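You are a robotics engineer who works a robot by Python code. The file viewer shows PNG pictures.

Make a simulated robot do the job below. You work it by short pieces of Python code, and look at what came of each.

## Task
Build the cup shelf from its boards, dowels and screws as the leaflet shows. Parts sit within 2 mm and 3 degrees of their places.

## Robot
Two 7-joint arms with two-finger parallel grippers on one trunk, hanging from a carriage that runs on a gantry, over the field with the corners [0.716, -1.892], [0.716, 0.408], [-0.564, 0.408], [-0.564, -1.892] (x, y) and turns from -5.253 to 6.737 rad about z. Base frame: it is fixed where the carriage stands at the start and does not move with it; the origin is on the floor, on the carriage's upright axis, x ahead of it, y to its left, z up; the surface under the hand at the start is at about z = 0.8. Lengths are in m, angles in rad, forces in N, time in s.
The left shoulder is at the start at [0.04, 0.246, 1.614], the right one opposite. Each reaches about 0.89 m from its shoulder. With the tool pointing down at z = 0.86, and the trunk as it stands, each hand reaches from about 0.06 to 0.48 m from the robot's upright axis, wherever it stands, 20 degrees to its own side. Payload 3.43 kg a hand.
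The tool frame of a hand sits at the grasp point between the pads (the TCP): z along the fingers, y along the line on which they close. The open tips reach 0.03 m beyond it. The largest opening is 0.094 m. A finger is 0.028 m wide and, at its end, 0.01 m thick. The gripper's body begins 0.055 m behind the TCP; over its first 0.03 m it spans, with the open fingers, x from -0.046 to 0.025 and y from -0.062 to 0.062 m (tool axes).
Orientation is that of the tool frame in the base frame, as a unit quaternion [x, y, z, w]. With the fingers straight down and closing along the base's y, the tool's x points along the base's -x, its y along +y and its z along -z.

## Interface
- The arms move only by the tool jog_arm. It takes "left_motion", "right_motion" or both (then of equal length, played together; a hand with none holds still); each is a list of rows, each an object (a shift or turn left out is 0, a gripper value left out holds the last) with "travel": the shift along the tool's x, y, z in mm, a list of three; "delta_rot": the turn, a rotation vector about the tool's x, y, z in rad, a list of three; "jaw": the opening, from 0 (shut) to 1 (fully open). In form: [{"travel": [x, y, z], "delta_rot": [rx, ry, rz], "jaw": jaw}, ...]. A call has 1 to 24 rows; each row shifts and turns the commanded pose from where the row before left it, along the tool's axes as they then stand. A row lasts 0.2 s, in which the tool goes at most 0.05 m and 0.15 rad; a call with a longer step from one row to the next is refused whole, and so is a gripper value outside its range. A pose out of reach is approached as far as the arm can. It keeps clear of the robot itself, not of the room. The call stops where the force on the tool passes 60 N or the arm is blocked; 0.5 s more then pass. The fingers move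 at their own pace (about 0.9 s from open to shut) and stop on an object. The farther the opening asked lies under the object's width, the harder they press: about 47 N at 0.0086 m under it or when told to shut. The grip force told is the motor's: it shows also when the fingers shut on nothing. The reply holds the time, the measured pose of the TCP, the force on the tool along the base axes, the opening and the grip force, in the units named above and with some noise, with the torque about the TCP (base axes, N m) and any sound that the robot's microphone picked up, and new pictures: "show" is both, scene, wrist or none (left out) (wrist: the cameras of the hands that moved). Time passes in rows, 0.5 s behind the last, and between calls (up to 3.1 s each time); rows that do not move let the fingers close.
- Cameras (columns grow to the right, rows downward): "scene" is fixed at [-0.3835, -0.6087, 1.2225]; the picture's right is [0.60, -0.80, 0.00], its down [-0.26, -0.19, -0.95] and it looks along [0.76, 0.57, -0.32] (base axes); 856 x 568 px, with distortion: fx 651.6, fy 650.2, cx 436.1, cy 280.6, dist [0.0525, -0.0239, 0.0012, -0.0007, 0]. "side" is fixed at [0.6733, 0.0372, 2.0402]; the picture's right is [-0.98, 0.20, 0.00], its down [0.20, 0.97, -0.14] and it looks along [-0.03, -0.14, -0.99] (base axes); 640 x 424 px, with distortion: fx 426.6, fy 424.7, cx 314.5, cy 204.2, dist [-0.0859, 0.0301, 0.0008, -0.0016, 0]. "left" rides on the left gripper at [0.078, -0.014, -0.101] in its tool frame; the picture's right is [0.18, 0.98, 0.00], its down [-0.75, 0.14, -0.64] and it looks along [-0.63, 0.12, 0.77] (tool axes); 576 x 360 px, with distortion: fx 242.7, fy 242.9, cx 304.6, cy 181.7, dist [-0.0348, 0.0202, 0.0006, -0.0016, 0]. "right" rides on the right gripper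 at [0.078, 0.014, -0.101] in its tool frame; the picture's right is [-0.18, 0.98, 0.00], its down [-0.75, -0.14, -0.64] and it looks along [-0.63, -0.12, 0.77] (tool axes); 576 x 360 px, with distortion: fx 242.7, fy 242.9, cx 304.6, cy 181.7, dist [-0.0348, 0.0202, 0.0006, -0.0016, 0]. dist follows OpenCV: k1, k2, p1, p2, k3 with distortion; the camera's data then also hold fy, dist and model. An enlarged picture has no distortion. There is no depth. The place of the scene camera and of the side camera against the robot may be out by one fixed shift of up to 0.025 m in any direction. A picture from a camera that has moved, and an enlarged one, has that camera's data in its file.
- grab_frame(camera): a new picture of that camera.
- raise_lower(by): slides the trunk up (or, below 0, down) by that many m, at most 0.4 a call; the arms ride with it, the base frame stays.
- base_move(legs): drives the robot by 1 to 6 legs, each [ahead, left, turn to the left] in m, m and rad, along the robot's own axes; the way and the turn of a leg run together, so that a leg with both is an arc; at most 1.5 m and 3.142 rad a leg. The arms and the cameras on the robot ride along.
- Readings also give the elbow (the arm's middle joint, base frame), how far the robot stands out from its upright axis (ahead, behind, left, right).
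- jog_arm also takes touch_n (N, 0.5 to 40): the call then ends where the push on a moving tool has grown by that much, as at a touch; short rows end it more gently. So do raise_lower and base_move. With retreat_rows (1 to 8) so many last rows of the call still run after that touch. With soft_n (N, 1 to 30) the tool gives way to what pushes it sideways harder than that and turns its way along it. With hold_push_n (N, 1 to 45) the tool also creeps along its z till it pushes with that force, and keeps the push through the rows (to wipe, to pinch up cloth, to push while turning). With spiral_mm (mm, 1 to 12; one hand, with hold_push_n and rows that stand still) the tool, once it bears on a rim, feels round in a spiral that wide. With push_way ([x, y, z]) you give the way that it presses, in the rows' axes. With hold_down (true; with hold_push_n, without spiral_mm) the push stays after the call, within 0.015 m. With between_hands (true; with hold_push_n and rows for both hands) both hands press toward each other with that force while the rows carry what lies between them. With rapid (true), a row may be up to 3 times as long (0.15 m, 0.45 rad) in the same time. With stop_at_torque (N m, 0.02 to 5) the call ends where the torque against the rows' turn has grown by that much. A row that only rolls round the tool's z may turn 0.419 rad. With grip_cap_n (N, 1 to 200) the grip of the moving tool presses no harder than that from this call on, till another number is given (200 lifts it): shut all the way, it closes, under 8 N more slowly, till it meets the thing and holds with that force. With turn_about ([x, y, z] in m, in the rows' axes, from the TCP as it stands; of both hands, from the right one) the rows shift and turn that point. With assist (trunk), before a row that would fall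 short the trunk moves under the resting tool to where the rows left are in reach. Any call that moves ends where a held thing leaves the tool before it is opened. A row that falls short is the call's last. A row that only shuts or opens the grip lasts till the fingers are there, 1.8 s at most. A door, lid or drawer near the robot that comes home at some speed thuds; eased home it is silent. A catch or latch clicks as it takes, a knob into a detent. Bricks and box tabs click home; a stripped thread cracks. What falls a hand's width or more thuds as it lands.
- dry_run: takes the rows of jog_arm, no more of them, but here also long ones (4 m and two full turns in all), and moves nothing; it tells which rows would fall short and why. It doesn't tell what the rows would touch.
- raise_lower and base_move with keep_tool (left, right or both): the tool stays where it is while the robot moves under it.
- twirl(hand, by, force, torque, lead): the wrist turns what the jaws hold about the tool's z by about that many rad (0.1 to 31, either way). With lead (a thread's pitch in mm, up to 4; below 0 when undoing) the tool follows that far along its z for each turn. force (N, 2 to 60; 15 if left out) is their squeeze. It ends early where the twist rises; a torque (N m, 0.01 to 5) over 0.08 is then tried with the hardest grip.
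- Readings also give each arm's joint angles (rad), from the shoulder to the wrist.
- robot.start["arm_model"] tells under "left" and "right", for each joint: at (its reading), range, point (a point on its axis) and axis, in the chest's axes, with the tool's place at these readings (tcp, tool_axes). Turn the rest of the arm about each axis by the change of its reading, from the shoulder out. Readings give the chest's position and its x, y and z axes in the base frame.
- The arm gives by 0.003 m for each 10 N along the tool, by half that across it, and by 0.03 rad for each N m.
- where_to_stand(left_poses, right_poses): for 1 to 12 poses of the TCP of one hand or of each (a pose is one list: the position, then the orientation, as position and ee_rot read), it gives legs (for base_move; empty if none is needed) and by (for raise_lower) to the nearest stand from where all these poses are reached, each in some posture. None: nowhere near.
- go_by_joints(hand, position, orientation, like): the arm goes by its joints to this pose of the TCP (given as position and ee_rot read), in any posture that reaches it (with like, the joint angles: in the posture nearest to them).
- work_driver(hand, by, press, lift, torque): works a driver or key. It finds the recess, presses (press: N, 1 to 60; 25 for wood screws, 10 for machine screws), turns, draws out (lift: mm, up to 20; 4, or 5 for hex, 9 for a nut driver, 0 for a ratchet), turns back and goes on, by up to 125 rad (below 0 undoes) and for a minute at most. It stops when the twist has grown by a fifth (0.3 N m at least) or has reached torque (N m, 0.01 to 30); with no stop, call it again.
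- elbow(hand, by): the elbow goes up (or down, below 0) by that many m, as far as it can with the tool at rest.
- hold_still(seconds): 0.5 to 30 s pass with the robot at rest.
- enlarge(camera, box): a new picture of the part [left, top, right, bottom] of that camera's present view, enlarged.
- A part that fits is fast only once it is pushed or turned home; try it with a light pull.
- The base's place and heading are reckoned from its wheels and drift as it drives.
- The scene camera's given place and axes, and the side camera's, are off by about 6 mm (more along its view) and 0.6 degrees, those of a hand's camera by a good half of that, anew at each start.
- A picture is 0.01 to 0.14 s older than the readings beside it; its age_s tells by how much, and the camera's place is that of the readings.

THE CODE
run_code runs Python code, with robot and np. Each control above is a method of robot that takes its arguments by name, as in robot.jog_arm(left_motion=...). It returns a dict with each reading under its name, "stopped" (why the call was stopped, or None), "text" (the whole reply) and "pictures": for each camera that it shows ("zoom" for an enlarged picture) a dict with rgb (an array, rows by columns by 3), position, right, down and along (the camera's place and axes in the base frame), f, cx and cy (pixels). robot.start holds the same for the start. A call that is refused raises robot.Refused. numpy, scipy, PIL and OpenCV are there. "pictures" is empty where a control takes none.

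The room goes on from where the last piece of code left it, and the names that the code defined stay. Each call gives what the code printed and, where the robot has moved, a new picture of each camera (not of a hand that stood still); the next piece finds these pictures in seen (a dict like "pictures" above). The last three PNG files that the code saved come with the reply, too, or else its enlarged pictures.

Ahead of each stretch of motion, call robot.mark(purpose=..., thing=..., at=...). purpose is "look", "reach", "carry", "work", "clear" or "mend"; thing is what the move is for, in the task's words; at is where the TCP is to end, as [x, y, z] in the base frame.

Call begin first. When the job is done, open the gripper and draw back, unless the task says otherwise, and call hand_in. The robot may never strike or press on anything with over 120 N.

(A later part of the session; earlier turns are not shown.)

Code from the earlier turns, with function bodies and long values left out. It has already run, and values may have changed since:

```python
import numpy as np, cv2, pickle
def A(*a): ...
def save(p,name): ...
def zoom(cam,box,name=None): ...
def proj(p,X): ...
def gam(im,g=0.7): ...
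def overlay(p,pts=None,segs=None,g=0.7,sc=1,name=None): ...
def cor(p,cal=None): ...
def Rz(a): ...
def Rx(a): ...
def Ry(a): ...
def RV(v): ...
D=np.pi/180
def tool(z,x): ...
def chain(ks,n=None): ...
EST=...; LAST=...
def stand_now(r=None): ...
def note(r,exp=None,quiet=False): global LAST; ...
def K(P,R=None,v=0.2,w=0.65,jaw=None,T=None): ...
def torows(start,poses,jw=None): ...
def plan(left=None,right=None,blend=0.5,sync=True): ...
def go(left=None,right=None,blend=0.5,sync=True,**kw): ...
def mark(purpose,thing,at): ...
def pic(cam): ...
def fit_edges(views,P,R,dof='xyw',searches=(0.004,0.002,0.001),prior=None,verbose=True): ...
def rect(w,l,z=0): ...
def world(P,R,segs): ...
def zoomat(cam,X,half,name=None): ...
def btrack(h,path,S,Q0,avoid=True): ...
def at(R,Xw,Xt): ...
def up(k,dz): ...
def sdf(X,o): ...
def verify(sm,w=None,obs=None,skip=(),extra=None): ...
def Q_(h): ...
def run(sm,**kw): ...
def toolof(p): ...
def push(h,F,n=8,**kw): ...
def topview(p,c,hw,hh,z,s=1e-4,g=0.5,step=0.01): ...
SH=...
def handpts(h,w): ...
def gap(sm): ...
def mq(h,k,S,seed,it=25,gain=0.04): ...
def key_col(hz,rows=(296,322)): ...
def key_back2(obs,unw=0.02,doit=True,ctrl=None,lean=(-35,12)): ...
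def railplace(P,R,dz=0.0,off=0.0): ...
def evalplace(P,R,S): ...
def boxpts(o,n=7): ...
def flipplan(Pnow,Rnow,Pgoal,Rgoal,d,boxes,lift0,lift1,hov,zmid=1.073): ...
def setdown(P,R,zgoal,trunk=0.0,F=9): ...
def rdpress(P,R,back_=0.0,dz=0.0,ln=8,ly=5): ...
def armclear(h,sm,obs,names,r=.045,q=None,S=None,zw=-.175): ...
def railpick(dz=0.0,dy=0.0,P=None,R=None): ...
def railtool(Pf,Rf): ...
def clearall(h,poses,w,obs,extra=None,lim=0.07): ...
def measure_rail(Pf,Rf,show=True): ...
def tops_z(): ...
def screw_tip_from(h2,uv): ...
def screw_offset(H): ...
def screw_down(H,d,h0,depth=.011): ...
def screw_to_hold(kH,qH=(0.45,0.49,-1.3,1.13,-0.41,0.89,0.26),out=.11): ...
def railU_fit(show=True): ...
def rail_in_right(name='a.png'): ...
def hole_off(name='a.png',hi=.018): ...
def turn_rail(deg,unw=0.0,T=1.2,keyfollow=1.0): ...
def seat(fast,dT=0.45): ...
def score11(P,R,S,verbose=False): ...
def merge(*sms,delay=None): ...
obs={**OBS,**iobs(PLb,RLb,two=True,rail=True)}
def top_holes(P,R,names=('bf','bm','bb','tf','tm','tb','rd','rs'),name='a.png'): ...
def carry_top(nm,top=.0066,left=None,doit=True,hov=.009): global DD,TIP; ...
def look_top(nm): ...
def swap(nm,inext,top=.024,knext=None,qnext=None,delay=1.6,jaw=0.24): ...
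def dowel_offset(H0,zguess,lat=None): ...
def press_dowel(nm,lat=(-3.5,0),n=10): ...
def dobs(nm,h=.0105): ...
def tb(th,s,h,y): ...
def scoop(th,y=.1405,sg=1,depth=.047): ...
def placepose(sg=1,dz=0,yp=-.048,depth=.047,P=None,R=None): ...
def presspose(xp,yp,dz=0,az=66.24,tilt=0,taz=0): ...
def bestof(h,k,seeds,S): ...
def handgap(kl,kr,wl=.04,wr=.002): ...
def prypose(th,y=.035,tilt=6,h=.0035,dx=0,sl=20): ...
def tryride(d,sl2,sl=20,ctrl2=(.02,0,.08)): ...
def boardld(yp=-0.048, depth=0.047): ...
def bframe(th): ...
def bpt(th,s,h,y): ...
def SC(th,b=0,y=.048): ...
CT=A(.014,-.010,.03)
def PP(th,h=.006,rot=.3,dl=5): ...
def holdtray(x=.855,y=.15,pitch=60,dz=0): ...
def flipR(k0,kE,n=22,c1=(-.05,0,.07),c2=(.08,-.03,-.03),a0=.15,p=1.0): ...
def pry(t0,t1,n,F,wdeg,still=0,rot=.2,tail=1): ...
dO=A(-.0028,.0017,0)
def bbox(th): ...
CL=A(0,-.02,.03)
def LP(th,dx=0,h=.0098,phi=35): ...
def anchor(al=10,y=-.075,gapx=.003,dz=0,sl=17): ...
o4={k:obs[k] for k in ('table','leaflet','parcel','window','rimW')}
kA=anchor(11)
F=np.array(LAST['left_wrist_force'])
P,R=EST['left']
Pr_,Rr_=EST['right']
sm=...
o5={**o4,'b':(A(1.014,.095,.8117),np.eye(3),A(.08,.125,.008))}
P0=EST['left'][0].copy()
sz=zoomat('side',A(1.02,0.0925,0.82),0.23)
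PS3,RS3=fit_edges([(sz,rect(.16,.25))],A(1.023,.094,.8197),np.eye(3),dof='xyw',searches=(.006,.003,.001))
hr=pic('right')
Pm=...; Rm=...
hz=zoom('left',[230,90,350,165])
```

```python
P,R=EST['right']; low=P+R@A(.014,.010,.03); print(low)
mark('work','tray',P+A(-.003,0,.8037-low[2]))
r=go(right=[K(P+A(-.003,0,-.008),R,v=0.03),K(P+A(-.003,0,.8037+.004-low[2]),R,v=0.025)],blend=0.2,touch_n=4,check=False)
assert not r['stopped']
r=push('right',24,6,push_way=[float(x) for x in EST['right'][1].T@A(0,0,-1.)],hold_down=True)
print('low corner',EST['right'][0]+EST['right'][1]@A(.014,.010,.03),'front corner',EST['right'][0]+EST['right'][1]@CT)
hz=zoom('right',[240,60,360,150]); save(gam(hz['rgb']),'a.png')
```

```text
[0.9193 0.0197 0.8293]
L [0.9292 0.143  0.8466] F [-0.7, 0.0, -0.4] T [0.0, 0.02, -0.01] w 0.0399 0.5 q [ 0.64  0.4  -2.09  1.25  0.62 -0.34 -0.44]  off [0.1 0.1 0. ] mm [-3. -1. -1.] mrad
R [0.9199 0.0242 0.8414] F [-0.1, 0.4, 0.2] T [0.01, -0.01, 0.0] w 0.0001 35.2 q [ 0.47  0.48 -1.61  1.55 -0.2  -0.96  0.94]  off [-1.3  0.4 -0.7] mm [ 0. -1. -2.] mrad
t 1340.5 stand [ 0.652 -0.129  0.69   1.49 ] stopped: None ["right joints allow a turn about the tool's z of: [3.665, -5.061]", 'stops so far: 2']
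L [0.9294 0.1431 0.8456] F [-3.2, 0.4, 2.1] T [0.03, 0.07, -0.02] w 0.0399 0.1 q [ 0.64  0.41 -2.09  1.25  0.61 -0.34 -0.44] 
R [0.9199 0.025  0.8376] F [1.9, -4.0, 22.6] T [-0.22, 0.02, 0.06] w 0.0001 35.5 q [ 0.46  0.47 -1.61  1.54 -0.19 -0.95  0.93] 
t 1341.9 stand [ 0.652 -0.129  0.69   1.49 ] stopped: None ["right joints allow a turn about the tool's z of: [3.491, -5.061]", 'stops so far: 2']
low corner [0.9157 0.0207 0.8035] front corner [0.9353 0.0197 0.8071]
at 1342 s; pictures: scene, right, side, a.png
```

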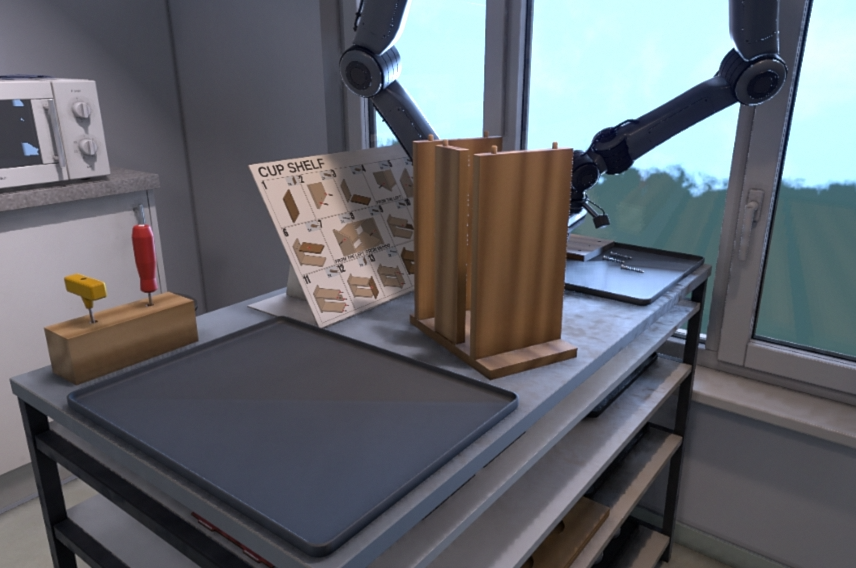

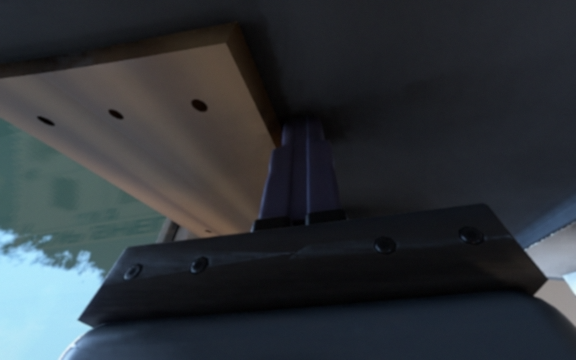

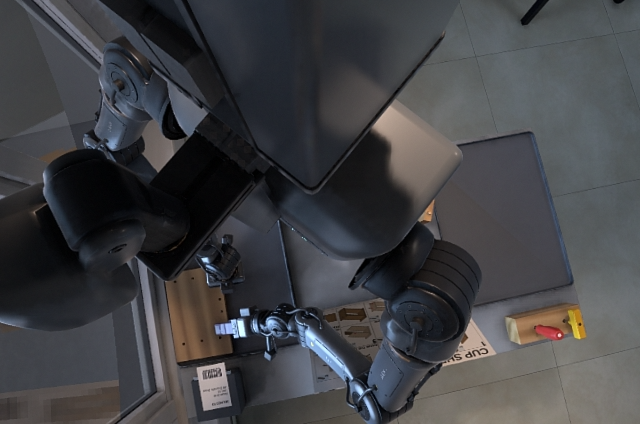

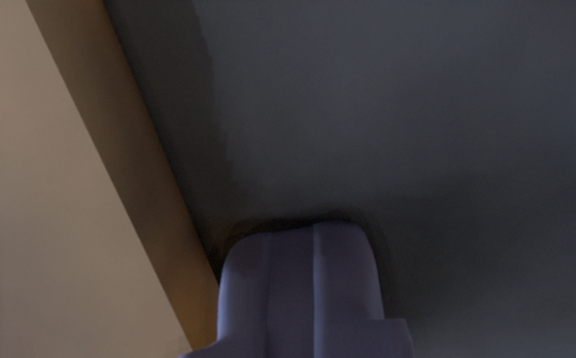

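```python
n=11; us=np.arange(1,n+1)/n; us=0.5*us+0.5*(3*us**2-2*us**3)
ps=[LP(21*u) for u in us]; rows=[{}]*4+torows(LP(0),ps)+[{}]
w=EST['left'][1].T@A(np.cos(10*D),0,-np.sin(10*D))
mark('work','right side',ps[-1][0]); r=note(robot.jog_arm(left_motion=rows,hold_push_n=12,push_way=[float(x) for x in w],hold_down=True))
P,R=bframe(21); print('contact in board frame mm',R.T@(EST['left'][0]+EST['left'][1]@CL-P)*1e3,'F',R.T@np.array(r['left_wrist_force']))
hr=pic('right'); hzr=zoom('right',[200,60,380,230]); hz=zoom('left',[230,90,350,165]); hl=pic('left')
Pc=P+R@A(-.08,0,.016)
segsR=[(A(-.08,-.12,0),A(-.08,-.095,0)),(A(-.075,-.125,0),A(.06,-.125,0)),(A(-.075,-.125,-.016),A(.06,-.125,-.016))]
overlay(cor(hr),segs=world(Pc,R,rect(.16,.25)+rect(.16,.25,-.016)),sc=2,name='b.png'); save(gam(hz['rgb']),'a.png')
```

```text
L [0.9422 0.1426 0.9002] F [-11.8, -0.7, 0.6] T [0.07, 0.37, -0.01] w 0.0404 2.3 q [ 0.73  0.49 -2.05  1.49  0.54 -0.46 -0.49] 
R [0.9222 0.0242 0.8383] F [6.2, -3.6, 22.4] T [-0.19, -0.12, -0.01] w 0.0001 35.1 q [ 0.47  0.47 -1.61  1.53 -0.18 -0.96  0.93] 
t 1345.3 stand [ 0.652 -0.129  0.69   1.49 ] stopped: None ["left joints allow a turn about the tool's z of: [2.793, -4.887]", 'stops so far: 2']
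contact in board frame mm [-155.7658   47.3657    7.3787] F [-11.2313  -0.7     -3.6686]
at 1345 s; pictures: scene, left, side, b.png, a.png
```

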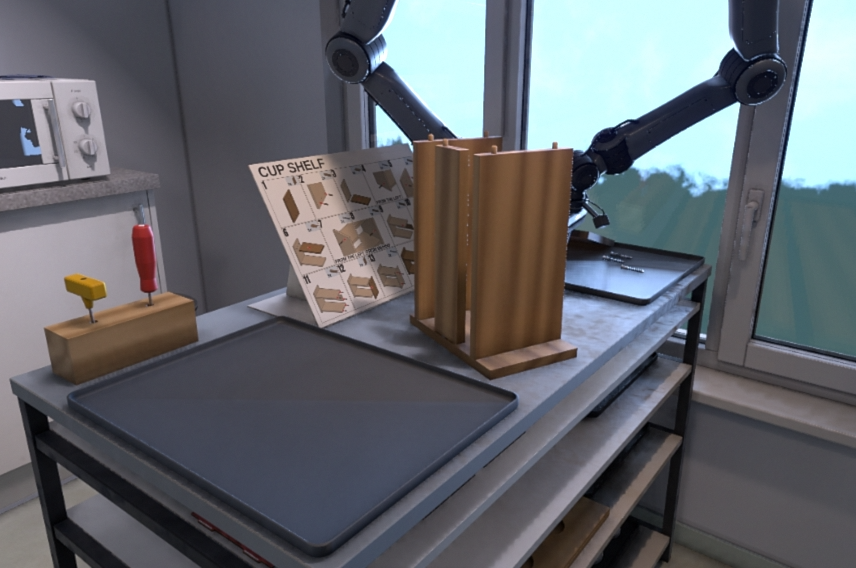

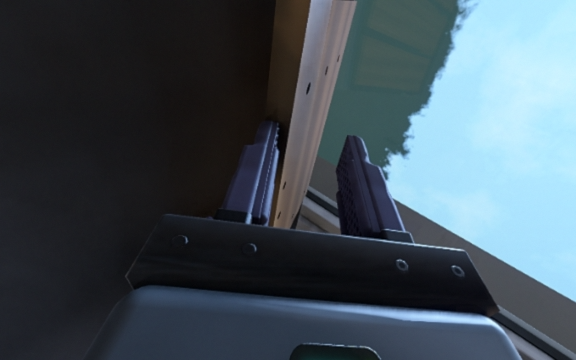

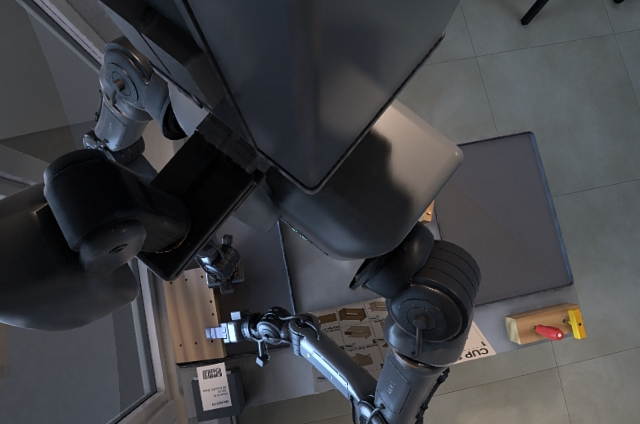

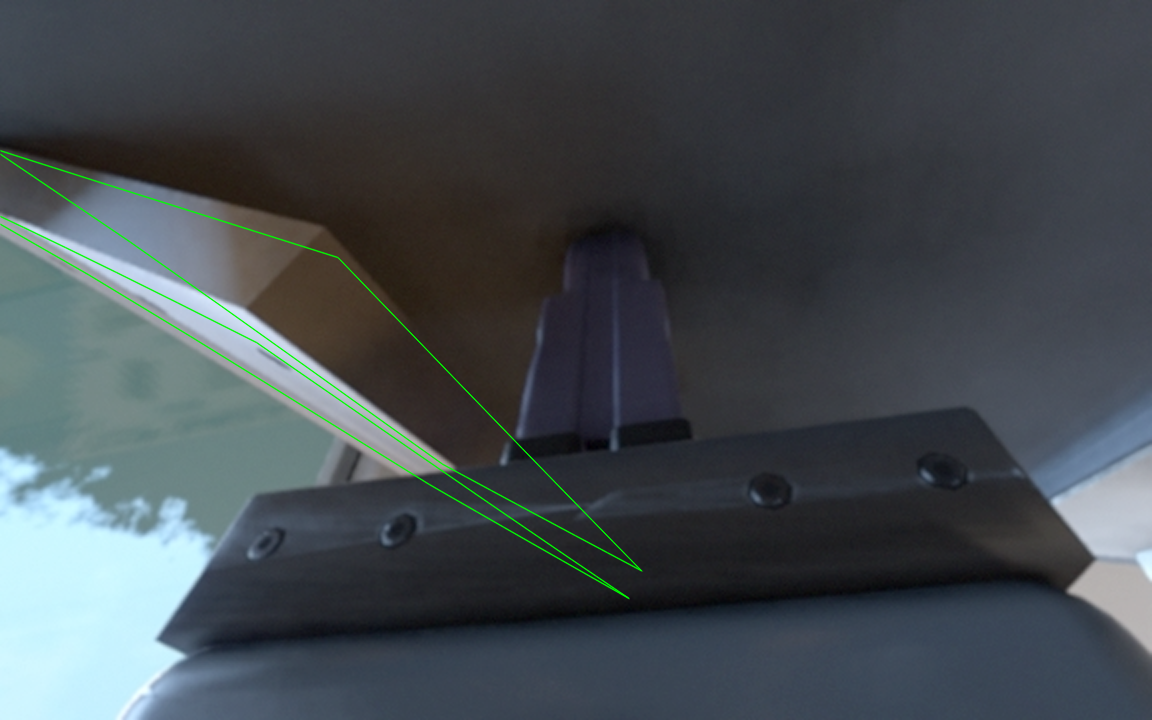

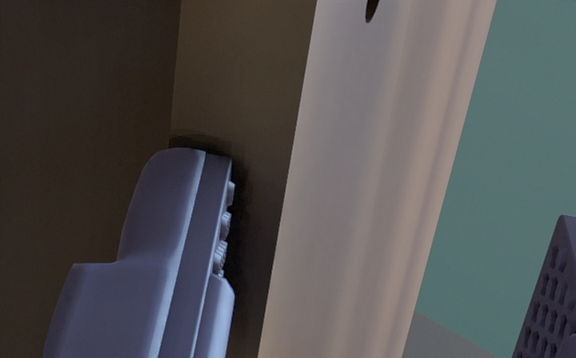

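```python
hr=pic('right'); hl=pic('left'); P,R=bframe(20); Pc=P+R@A(-.08,0,.016)+A(.003,-.003,0)
segsR=[(A(-.08,-.122,0),A(-.08,-.085,0)),(A(-.08,-.122,-.016),A(-.08,-.11,-.016)),(A(-.078,-.125,0),A(.06,-.125,0)),(A(-.078,-.125,-.016),A(.04,-.125,-.016)),(A(-.08,-.125,-.002),A(-.08,-.125,-.014))]
segsL=[(A(-.08,.07,0),A(-.08,.11,0)),(A(-.08,.07,-.016),A(-.08,.11,-.016)),(A(-.08,-.08,0),A(-.08,.04,0)),(A(.08,-.05,0),A(.08,.1,0))]
Pf,Rf=fit_edges([(hr,segsR),(hl,segsL)],Pc,R,dof='xyzvw',searches=(0.004,0.002,0.001))
overlay(cor(hr),segs=world(Pf,Rf,segsR),sc=2,name='a.png'); overlay(cor(hl),segs=world(Pf,Rf,segsL),sc=2,name='b.png')
bx=(Pf+Rf@A(0,0,-.008),Rf,A(.08,.125,.008)); Pr_,Rr_=toolof(hr)
for w in (0,.02,.03,.035,.04,.045):
    hp=handpts('right',w); lift_=A(0,0,w/2*np.sin(11*D))
    print(w,[round(float(sdf(hp[k]@Rr_.T+Pr_+lift_,bx).min()),4) for k in ('tips','fingers','body')])
print('front bottom edge',Pf+Rf@A(.08,0,-.016))
```

```text
fit [1.0319 0.0922 0.8458] rpy [ 0.   19.22 -0.29] n 259 inl 0.96 med px 0.3
0 [0.0228, 0.0162, 0.0193]
0.02 [0.0127, 0.0058, 0.0211]
0.03 [0.0081, 0.001, 0.022]
0.035 [0.0062, -0.0008, 0.0224]
0.04 [0.0045, -0.0027, 0.0229]
0.045 [0.0028, -0.0047, 0.0233]
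front bottom edge [1.1022 0.0918 0.8043]
at 1345 s; pictures: a.png, b.png
```

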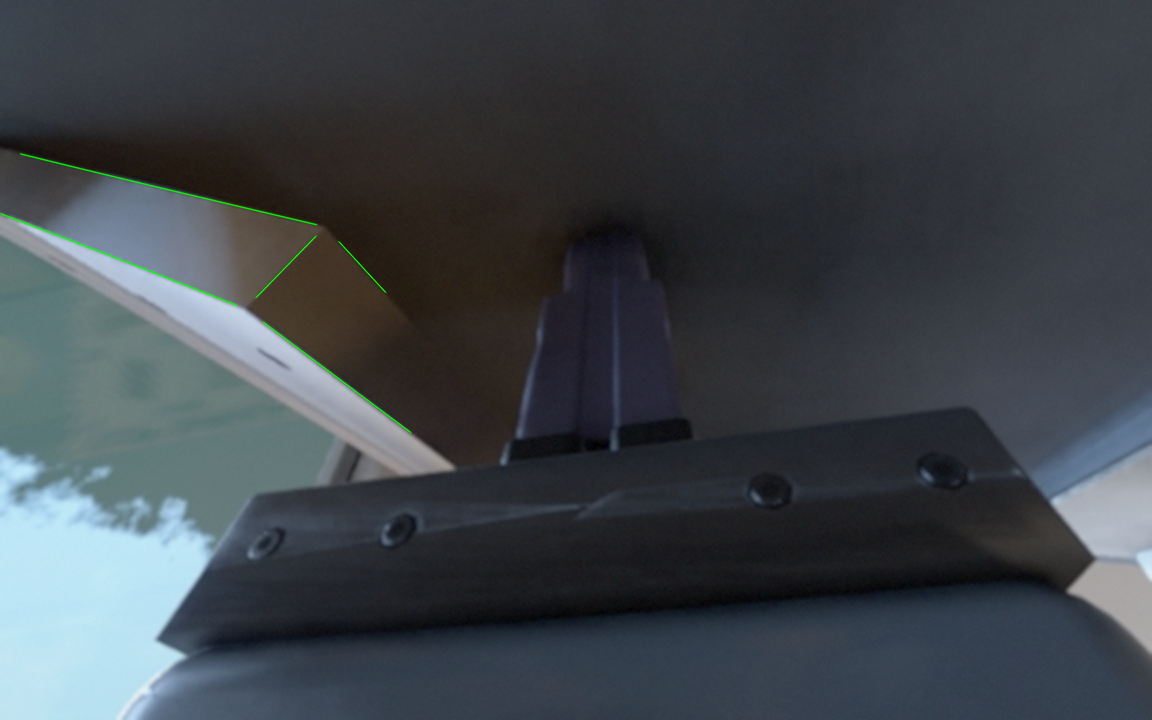

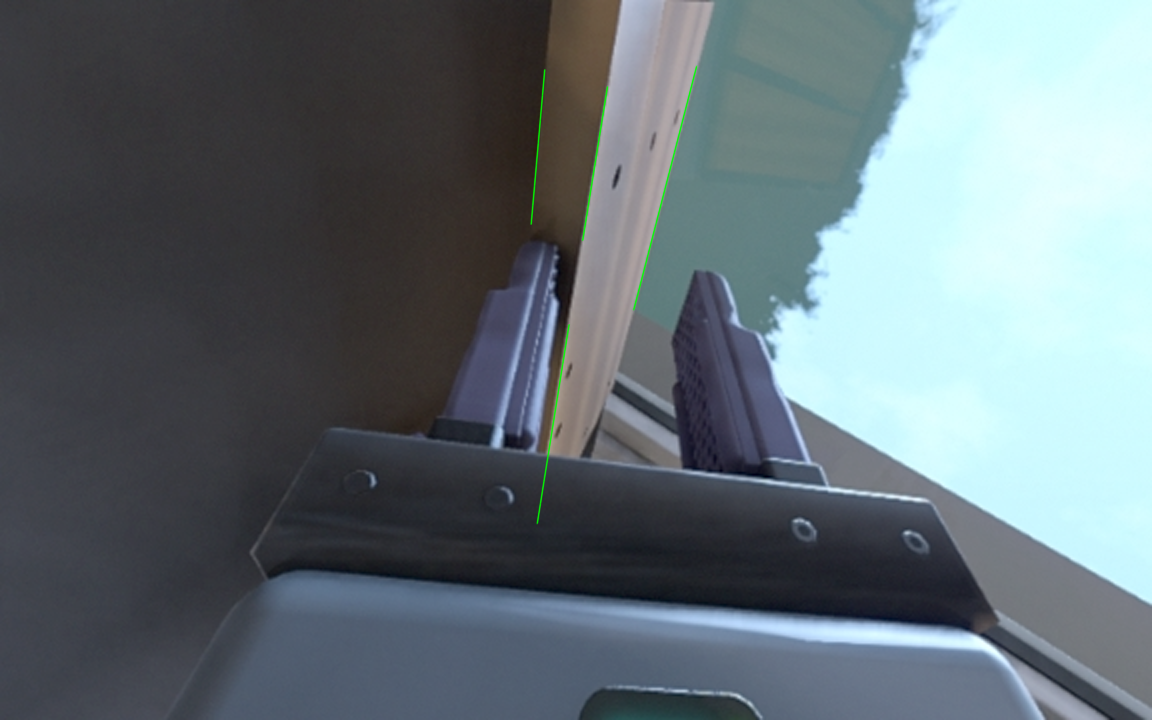

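```python
rows=torows(LP(19.2),[LP(20.2),LP(21.3),LP(22.2)])
w=EST['left'][1].T@A(np.cos(18*D),0,-np.sin(18*D))
r=note(robot.jog_arm(left_motion=rows,hold_push_n=12,push_way=[float(x) for x in w],hold_down=True))
mark('work','right side',EST['right'][0])
rows=[{'jaw':j/.094} for j in (.007,.014,.021,.028,.035,.042)]+[{}]*3
r=note(robot.jog_arm(right_motion=rows,hold_push_n=22,push_way=[float(x) for x in EST['right'][1].T@A(0,0,-1.)],hold_down=True))
hr=pic('right'); hl=pic('left')
Pf,Rf=fit_edges([(hr,segsR),(hl,segsL)],Pf+A(.001,0,.004),Ry(3*D)@Rf,dof='xyzvw',searches=(0.004,0.002,0.001))
overlay(cor(hr),segs=world(Pf,Rf,segsR),sc=2,name='a.png')
bx=(Pf+Rf@A(0,0,-.008),Rf,A(.08,.125,.008)); Pr_,Rr_=toolof(hr); hp=handpts('right',r['right_grip_width'])
print([round(float(sdf(hp[k]@Rr_.T+Pr_,bx).min()),4) for k in ('tips','fingers','body')],'left F in board',Rf.T@np.array(r['left_wrist_force']))
hz=zoom('left',[230,90,350,165]); save(gam(hz['rgb']),'b.png')
```

```text
L [0.9451 0.1425 0.9081] F [-10.3, 0.4, 1.5] T [0.03, 0.34, -0.03] w 0.0406 2.3 q [ 0.74  0.5  -2.05  1.52  0.53 -0.47 -0.5 ] 
R [0.9221 0.0241 0.8383] F [4.7, -3.9, 23.9] T [-0.2, -0.16, 0.04] w 0.0001 35.0 q [ 0.47  0.47 -1.61  1.54 -0.18 -0.96  0.93] 
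t 1346.4 stand [ 0.652 -0.129  0.69   1.49 ] stopped: None ["left joints allow a turn about the tool's z of: [2.793, -4.887]", 'stops so far: 2']
L [0.9507 0.1449 0.9094] F [-9.7, 1.1, 8.1] T [-0.05, 0.24, -0.15] w 0.0401 0.0 q [ 0.74  0.5  -2.04  1.51  0.53 -0.46 -0.49] 
R [0.9228 0.0285 0.8396] F [4.3, -1.4, 23.1] T [-0.08, -0.43, -0.21] w 0.0382 0.0 q [ 0.47  0.47 -1.61  1.54 -0.17 -0.97  0.93] 
t 1350.0 stand [ 0.651 -0.129  0.69   1.491] stopped: None ["right joints allow a turn about the tool's z of: [3.491, -5.061]", 'stops so far: 2']
fit [1.0302 0.086  0.8519] rpy [-0.   21.57 -2.74] n 193 inl 0.69 med px 0.44
[0.0144, -0.0018, 0.0116] left F in board [-12.0372   0.6358   3.9511]
at 1350 s; pictures: scene, right, left, side, a.png, b.png
```

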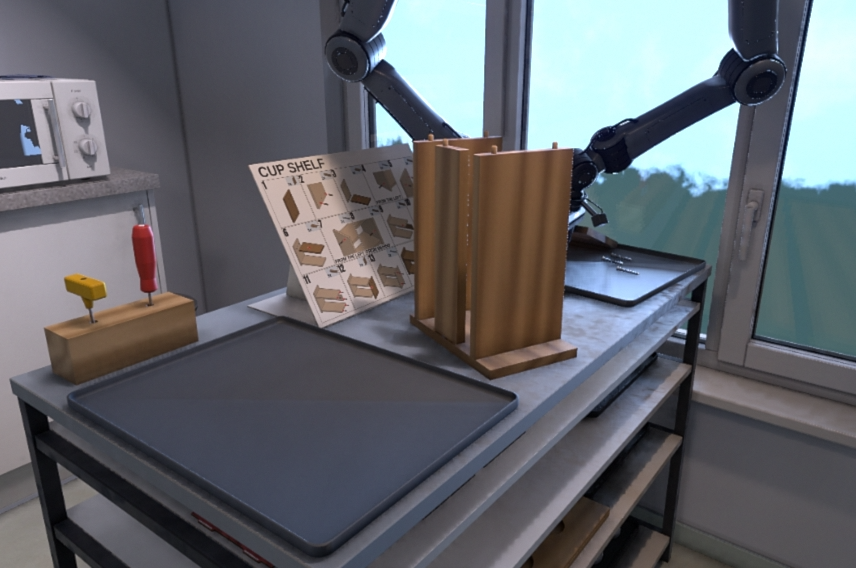

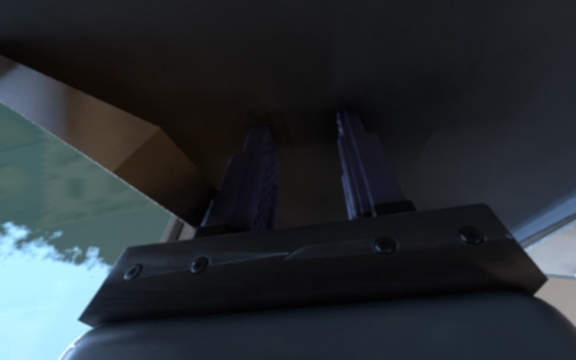

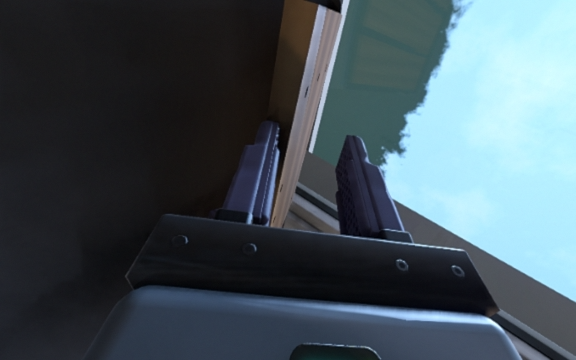

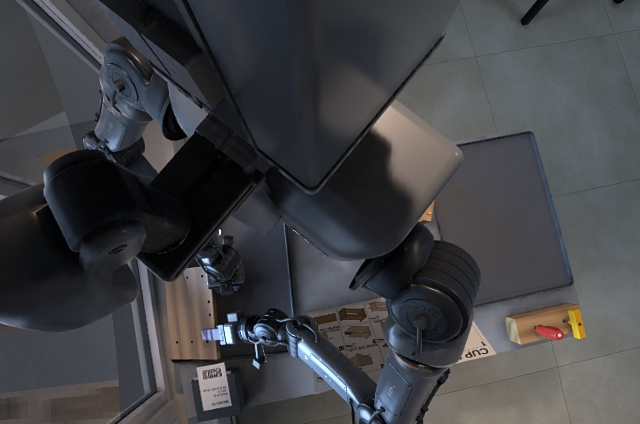

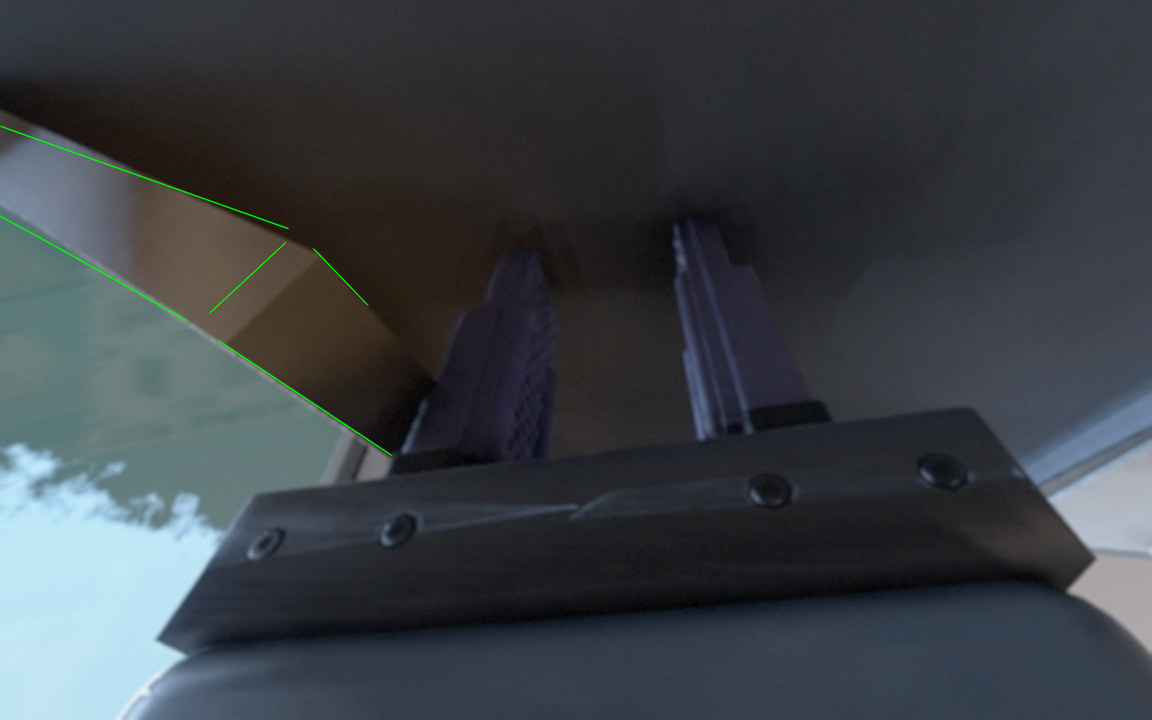

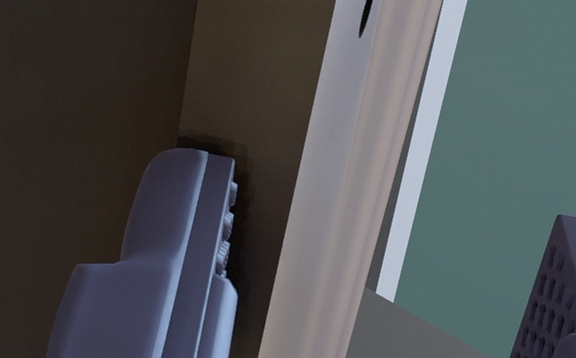

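```python
hr=pic('right'); hl=pic('left'); sz=zoomat('side',A(1.03,0.12,0.84),0.2)
q=cor(hr); Rg=Rz(-3*D)@Ry(23*D)
from scipy.optimize import least_squares as LS
def f_(x):
    R=Rz(x[3])@Ry(x[4]); P=x[:3]; 
    return np.r_[proj(q,(P+R@A(-.08,-.125,-.016))[None])[0]-A(306,248)/2,proj(q,(P+R@A(-.08,-.125,0))[None])[0]-A(228,343)/2,((P+R@A(.08,0,-.016))[2]-.8043)*2e3,(x[3]+3*D)*100,(x[4]-23*D)*30]
s_=LS(f_,np.r_[Pf,-3*D,23*D]); Pg=s_.x[:3]; Rg=Rz(s_.x[3])@Ry(s_.x[4])
Pf,Rf=fit_edges([(hr,segsR),(hl,segsL)],Pg,Rg,dof='xyzuvw',searches=(0.003,0.0015,0.001))
overlay(cor(hr),segs=world(Pf,Rf,segsR),sc=1,name='a.png')
overlay(cor(sz),segs=world(Pf-dO,Rf,rect(.16,.25)),sc=1.5,name='b.png')
print('front corners',Pf+Rf@A(.08,-.125,-.016),Pf+Rf@A(.08,.125,-.016))
c2=zoomat('scene',A(1.04,-0.04,0.82),0.11); save(gam(c2['rgb']),'c.png'); print(LAST['text'][:400])
```

```text
fit [1.0278 0.0938 0.8536] rpy [ 1.81 22.5  -0.46] n 206 inl 0.81 med px 0.28
front corners [ 1.0931 -0.0312  0.8045] [1.0981 0.2187 0.8118]
time: 1350.0
left_position: [0.9507, 0.1449, 0.9094]
left_ee_rot: [0.629, 0.627, 0.322, 0.327]
left_wrist_force: [-9.7, 1.1, 8.1]
left_mean force: [-10.38, 0.94, 4.67]
left_still pressing with: 12
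left_wrist_torque: [-0.05, 0.24, -0.15]
left_grip_width: 0.0401
left_grip_force: 0.0
left_joint angles: [0.738, 0.496, -2.039, 1.506, 0.531, -0.463, -0.492]
left_elbow: [0.5899, 0.3176, 1.2544]
right_pos
at 1350 s; pictures: a.png, b.png, c.png
```

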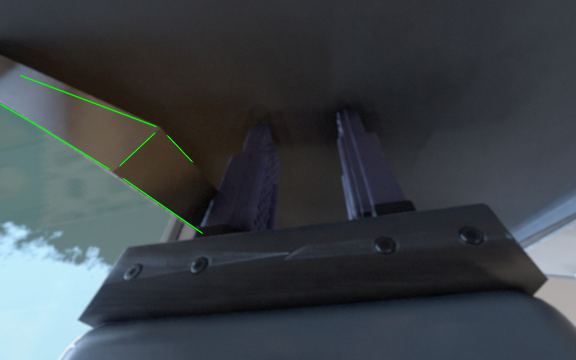

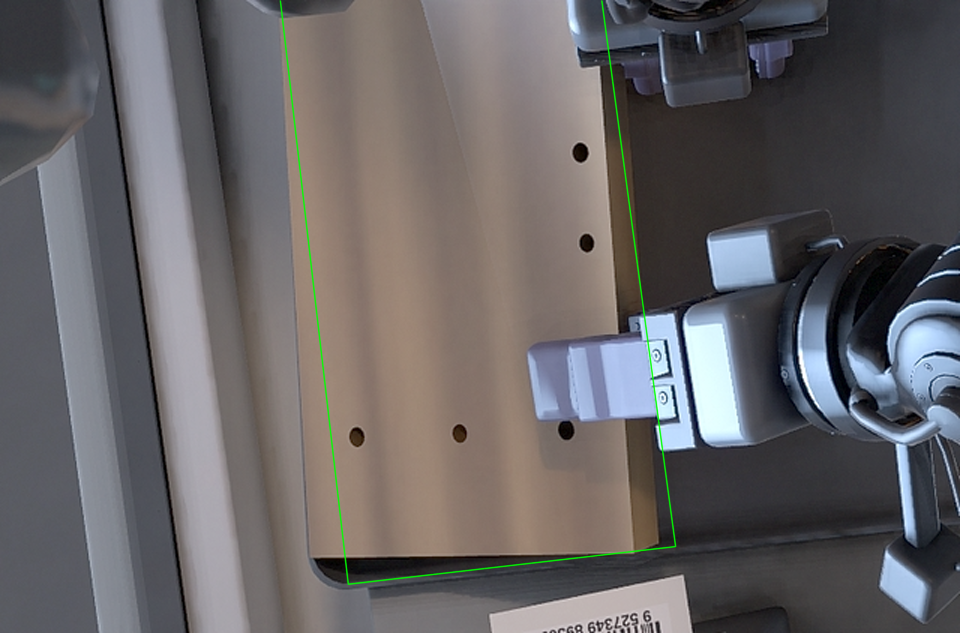

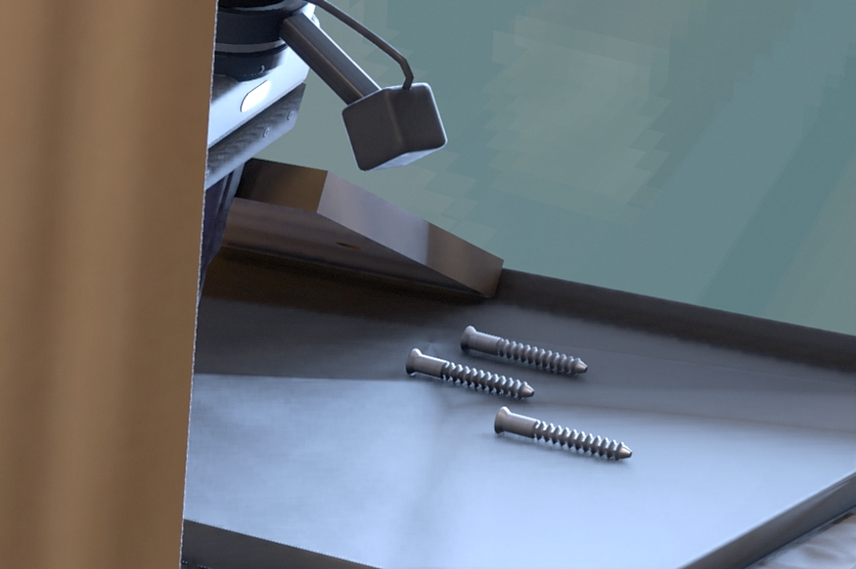

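```python
qs=cor(sz); qc=cor(c2)
def hp_(nm): return A(SH[nm][0],-SH[nm][1],0)
ptsS=[(hp_('rd'),(581,152)),(hp_('rs'),(587,243)),(hp_('tf'),(357,437)),(hp_('tm'),(460,434)),(hp_('tb'),(566,430)),(A(.08,.125,0),(311,557)),(A(-.08,.125,0),(633,552)),(A(-.08,.125,-.016),(659,543))]
ptsC=[(A(-.08,-.125,0),(327,171)),(A(-.08,-.125,-.016),(317,211)),(A(.08,-.125,0),(504,260)),(A(.08,-.125,-.016),(492,297))]
def f_(x):
    R=Rz(x[3])@Ry(x[4])@Rx(x[5]); P=x[:3]
    return np.concatenate([proj(qs,(P+R@X)[None])[0]-(np.array(u)+.5)/1.5+.5 for X,u in ptsS]+[proj(qc,(P+R@X)[None])[0]-np.array(u) for X,u in ptsC]+[[((P+R@A(.08,y,-.016))[2]-.8042)*1e3 for y in (-.125,.125)]])
s_=LS(f_,np.r_[Pf,-6*D,24*D,0]); Pw=s_.x[:3]; Rw=Rz(s_.x[3])@Ry(s_.x[4])@Rx(s_.x[5]); print(Pw,np.degrees(s_.x[3:]),np.round(s_.fun,1))
Pf,Rf=fit_edges([(hr,segsR),(hl,segsL)],Pw+dO,Rw,dof='xyz',searches=(0.003,0.0015,0.001)); print((Pf-Pw)*1e3)
overlay(cor(hr),segs=world(Pf,Rf,segsR),sc=2,name='a.png'); overlay(cor(hl),segs=world(Pf,Rf,segsL+[(A(-.08,.125,0),A(.08,.125,0))]),sc=2,name='b.png')
print('front corners',Pw+Rw@A(.08,-.125,-.016),Pw+Rw@A(.08,.125,-.016))
print('left contact in board',Rf.T@(EST['left'][0]+EST['left'][1]@CL-Pf)*1e3)
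```

```text
[1.0388 0.0863 0.8499] [-5.2873 23.2127 -0.0041] [-0.4  0.  -0.3 -0.6  0.3 -0.1 -0.1 -0.4 -0.  -0.1 -0.7 -0.7  0.1 -0.3 -0.7 -1.1  0.7 -0.7 -0.9  0.8 -1.7 -1.1 -0.4  0.2 -0.6 -0.6]
fit [1.0354 0.0866 0.8494] rpy [-0.   23.21 -5.29] n 242 inl 0.86 med px 0.34
[-3.4292  0.3521 -0.5095]
front corners [ 1.0942 -0.0444  0.8036] [1.1173 0.2045 0.8036]
left contact in board [-81.0021  51.1811  -6.0451]
at 1350 s; pictures: a.png, b.png
```

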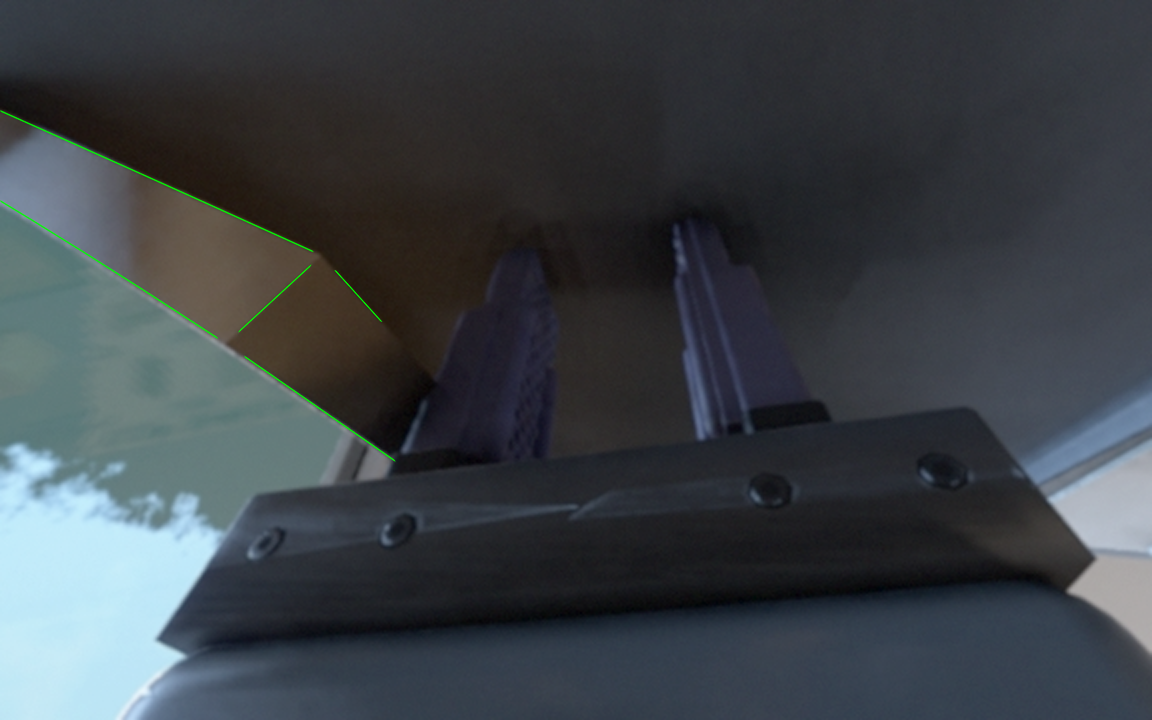

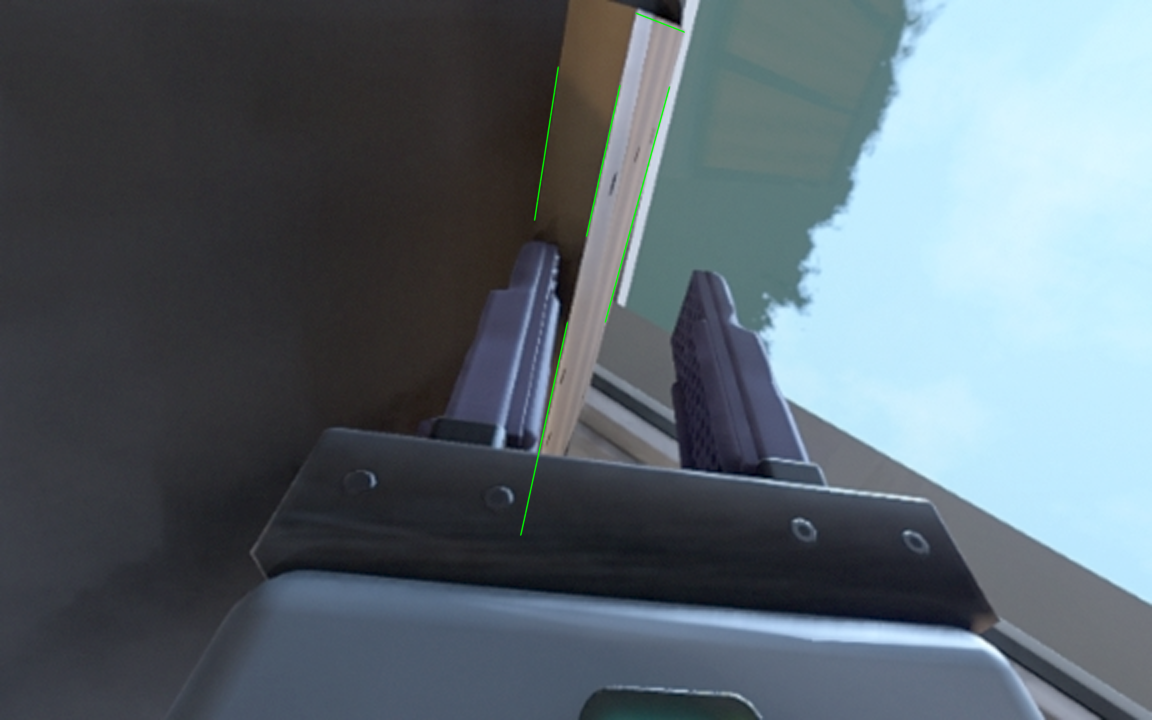

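```python
def SCf(b,yaw=None):
    R=tool(Rf[:,0],Rf[:,1]); P=Pf+Rf@A(-.033-b,.048,-.008); a=(6*D*min(b/.085,1)) if yaw is None else yaw
    return (P,RV(Rf[:,2]*a)@R)
k0=EST['left']; F=np.array(LAST['left_wrist_force'])
kb=(k0[0]-Rf[:,0]*.009,k0[1]); kpre=SCf(.089)
bx=(Pf+Rf@A(0,0,-.008),Rf,A(.08,.125,.008))
path=chain([kb,kpre]); pin=[SCf(b) for b in np.linspace(.089,0,10)]
print(clearall('left',path,.04,{**o4,'b':bx})); print(clearall('left',pin,.04,{**o4,'b':bx}))
print([handgap(k,EST['right'],wr=.04) for k in (kpre,pin[5],pin[-1])])
M,Q,E=btrack('left',path+pin,[stand_now()],Q_('left')); print(M.min(),np.round(Q[-1,0],2))
print(armclear('left',{'left':(path+pin,None)},obs,['leaflet']))
```

```text
{'table': (0.051, 1), 'leaflet': (0.031, 1), 'b': (0.009, 0)}
{'table': (0.016, 9), 'leaflet': (0.031, 0), 'parcel': (0.004, 9), 'b': (0.008, 9)}
[0.042, 0.038, 0.041]
0.41271291594796544 [ 0.6   0.21 -2.04  0.9   0.7  -0.08 -0.38]
(0.039, 'leaflet', 5)
at 1350 s; pictures: none, as the robot has not moved
```

```python
sp=zoomat('side',A(0.99,0.28,0.85),0.13); save(topview(cor(sp),A(.99,.29,0),.1,.09,.87,s=3e-4,step=.02),'a.png')
k=SCf(0); X=handpts('left',.04)['cam']@k[1].T+k[0]; print(X.min(0),X.max(0)); print(X[np.argsort(sdf(X,obs['parcel']))[:4]])
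overlay(cor(hl),segs=world(A(.99,.3,.87),np.eye(3),rect(.14,.12)),name='b.png')
```

```text
[0.8852 0.1888 0.8636] [0.9296 0.2579 0.9082]
[[0.9159 0.2472 0.8677]
 [0.9163 0.2332 0.8636]
 [0.9245 0.2495 0.8792]
 [0.9294 0.232  0.8764]]
at 1350 s; pictures: a.png, b.png
```

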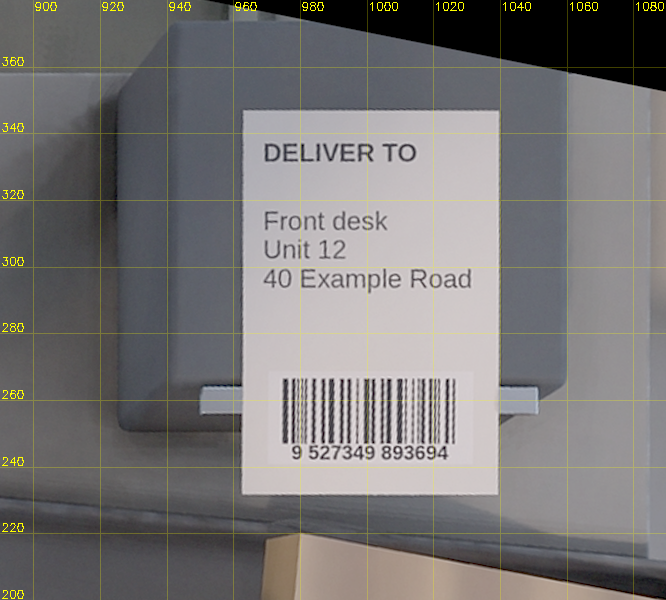

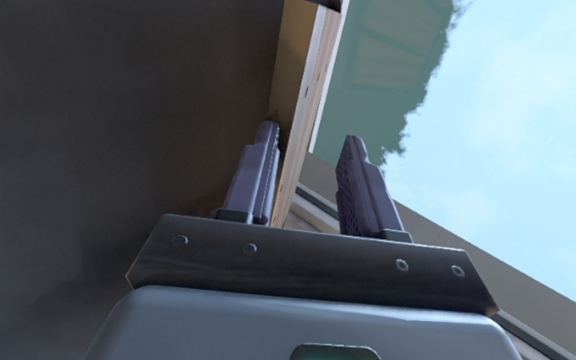

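```python
obs['parcel']=(A(1.0,.319,.839),np.eye(3),A(.06,.057,.04)); obs['label']=(A(1.0,.29,.877),np.eye(3),A(.04,.059,.006)); obs.pop('sideR')
P,R=EST['left']; EST['left']=(P-F*0.00022,R)
mark('reach','right side',SCf(0)[0])
r=go(left=[K(P-Rf[:,0]*.001,R,T=0.6),K(kb,v=0.02),K(kpre,v=0.06,w=0.35)],blend=0.2,check=False)
hr=pic('right'); hl=pic('left')
segsL2=[(A(-.08,.07,0),A(-.08,.11,0)),(A(-.08,.07,-.016),A(-.08,.11,-.016)),(A(-.08,-.0,0),A(-.08,.06,0)),(A(-.08,.125,-.002),A(-.08,.125,-.014))]
Pn,Rn=fit_edges([(hr,segsR)],Pf,Rf,dof='xyzv',searches=(0.004,0.002,0.001))
overlay(cor(hr),segs=world(Pn,Rn,segsR),sc=1,name='a.png'); overlay(cor(hl),segs=world(Pn,Rn,rect(.16,.25)+rect(.16,.25,-.016)),sc=2,name='b.png')
```

```text
L [0.9252 0.1441 0.8902] F [-0.2, 0.2, 0.4] T [0.02, 0.01, 0.01] w 0.0401 0.1 q [ 0.58  0.44 -2.08  1.3   0.88 -0.26 -0.61]  off [ 0.3 -1.8  0.3] mm [ 3. -5.  1.] mrad
R [0.9228 0.0285 0.8396] F [2.3, 0.9, 22.3] T [-0.18, -0.42, -0.25] w 0.039 0.1 q [ 0.47  0.46 -1.61  1.54 -0.17 -0.97  0.93]  off [-0.1  0.   0.1] mm [1. 1. 2.] mrad
t 1353.0 stand [ 0.652 -0.128  0.69   1.492] stopped: None ["left joints allow a turn about the tool's z of: [2.618, -5.061]", 'stops so far: 2']
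fit [1.0353 0.0863 0.8501] rpy [-0.02 23.35 -5.29] n 136 inl 0.87 med px 0.19
at 1353 s; pictures: scene, left, side, a.png, b.png
```

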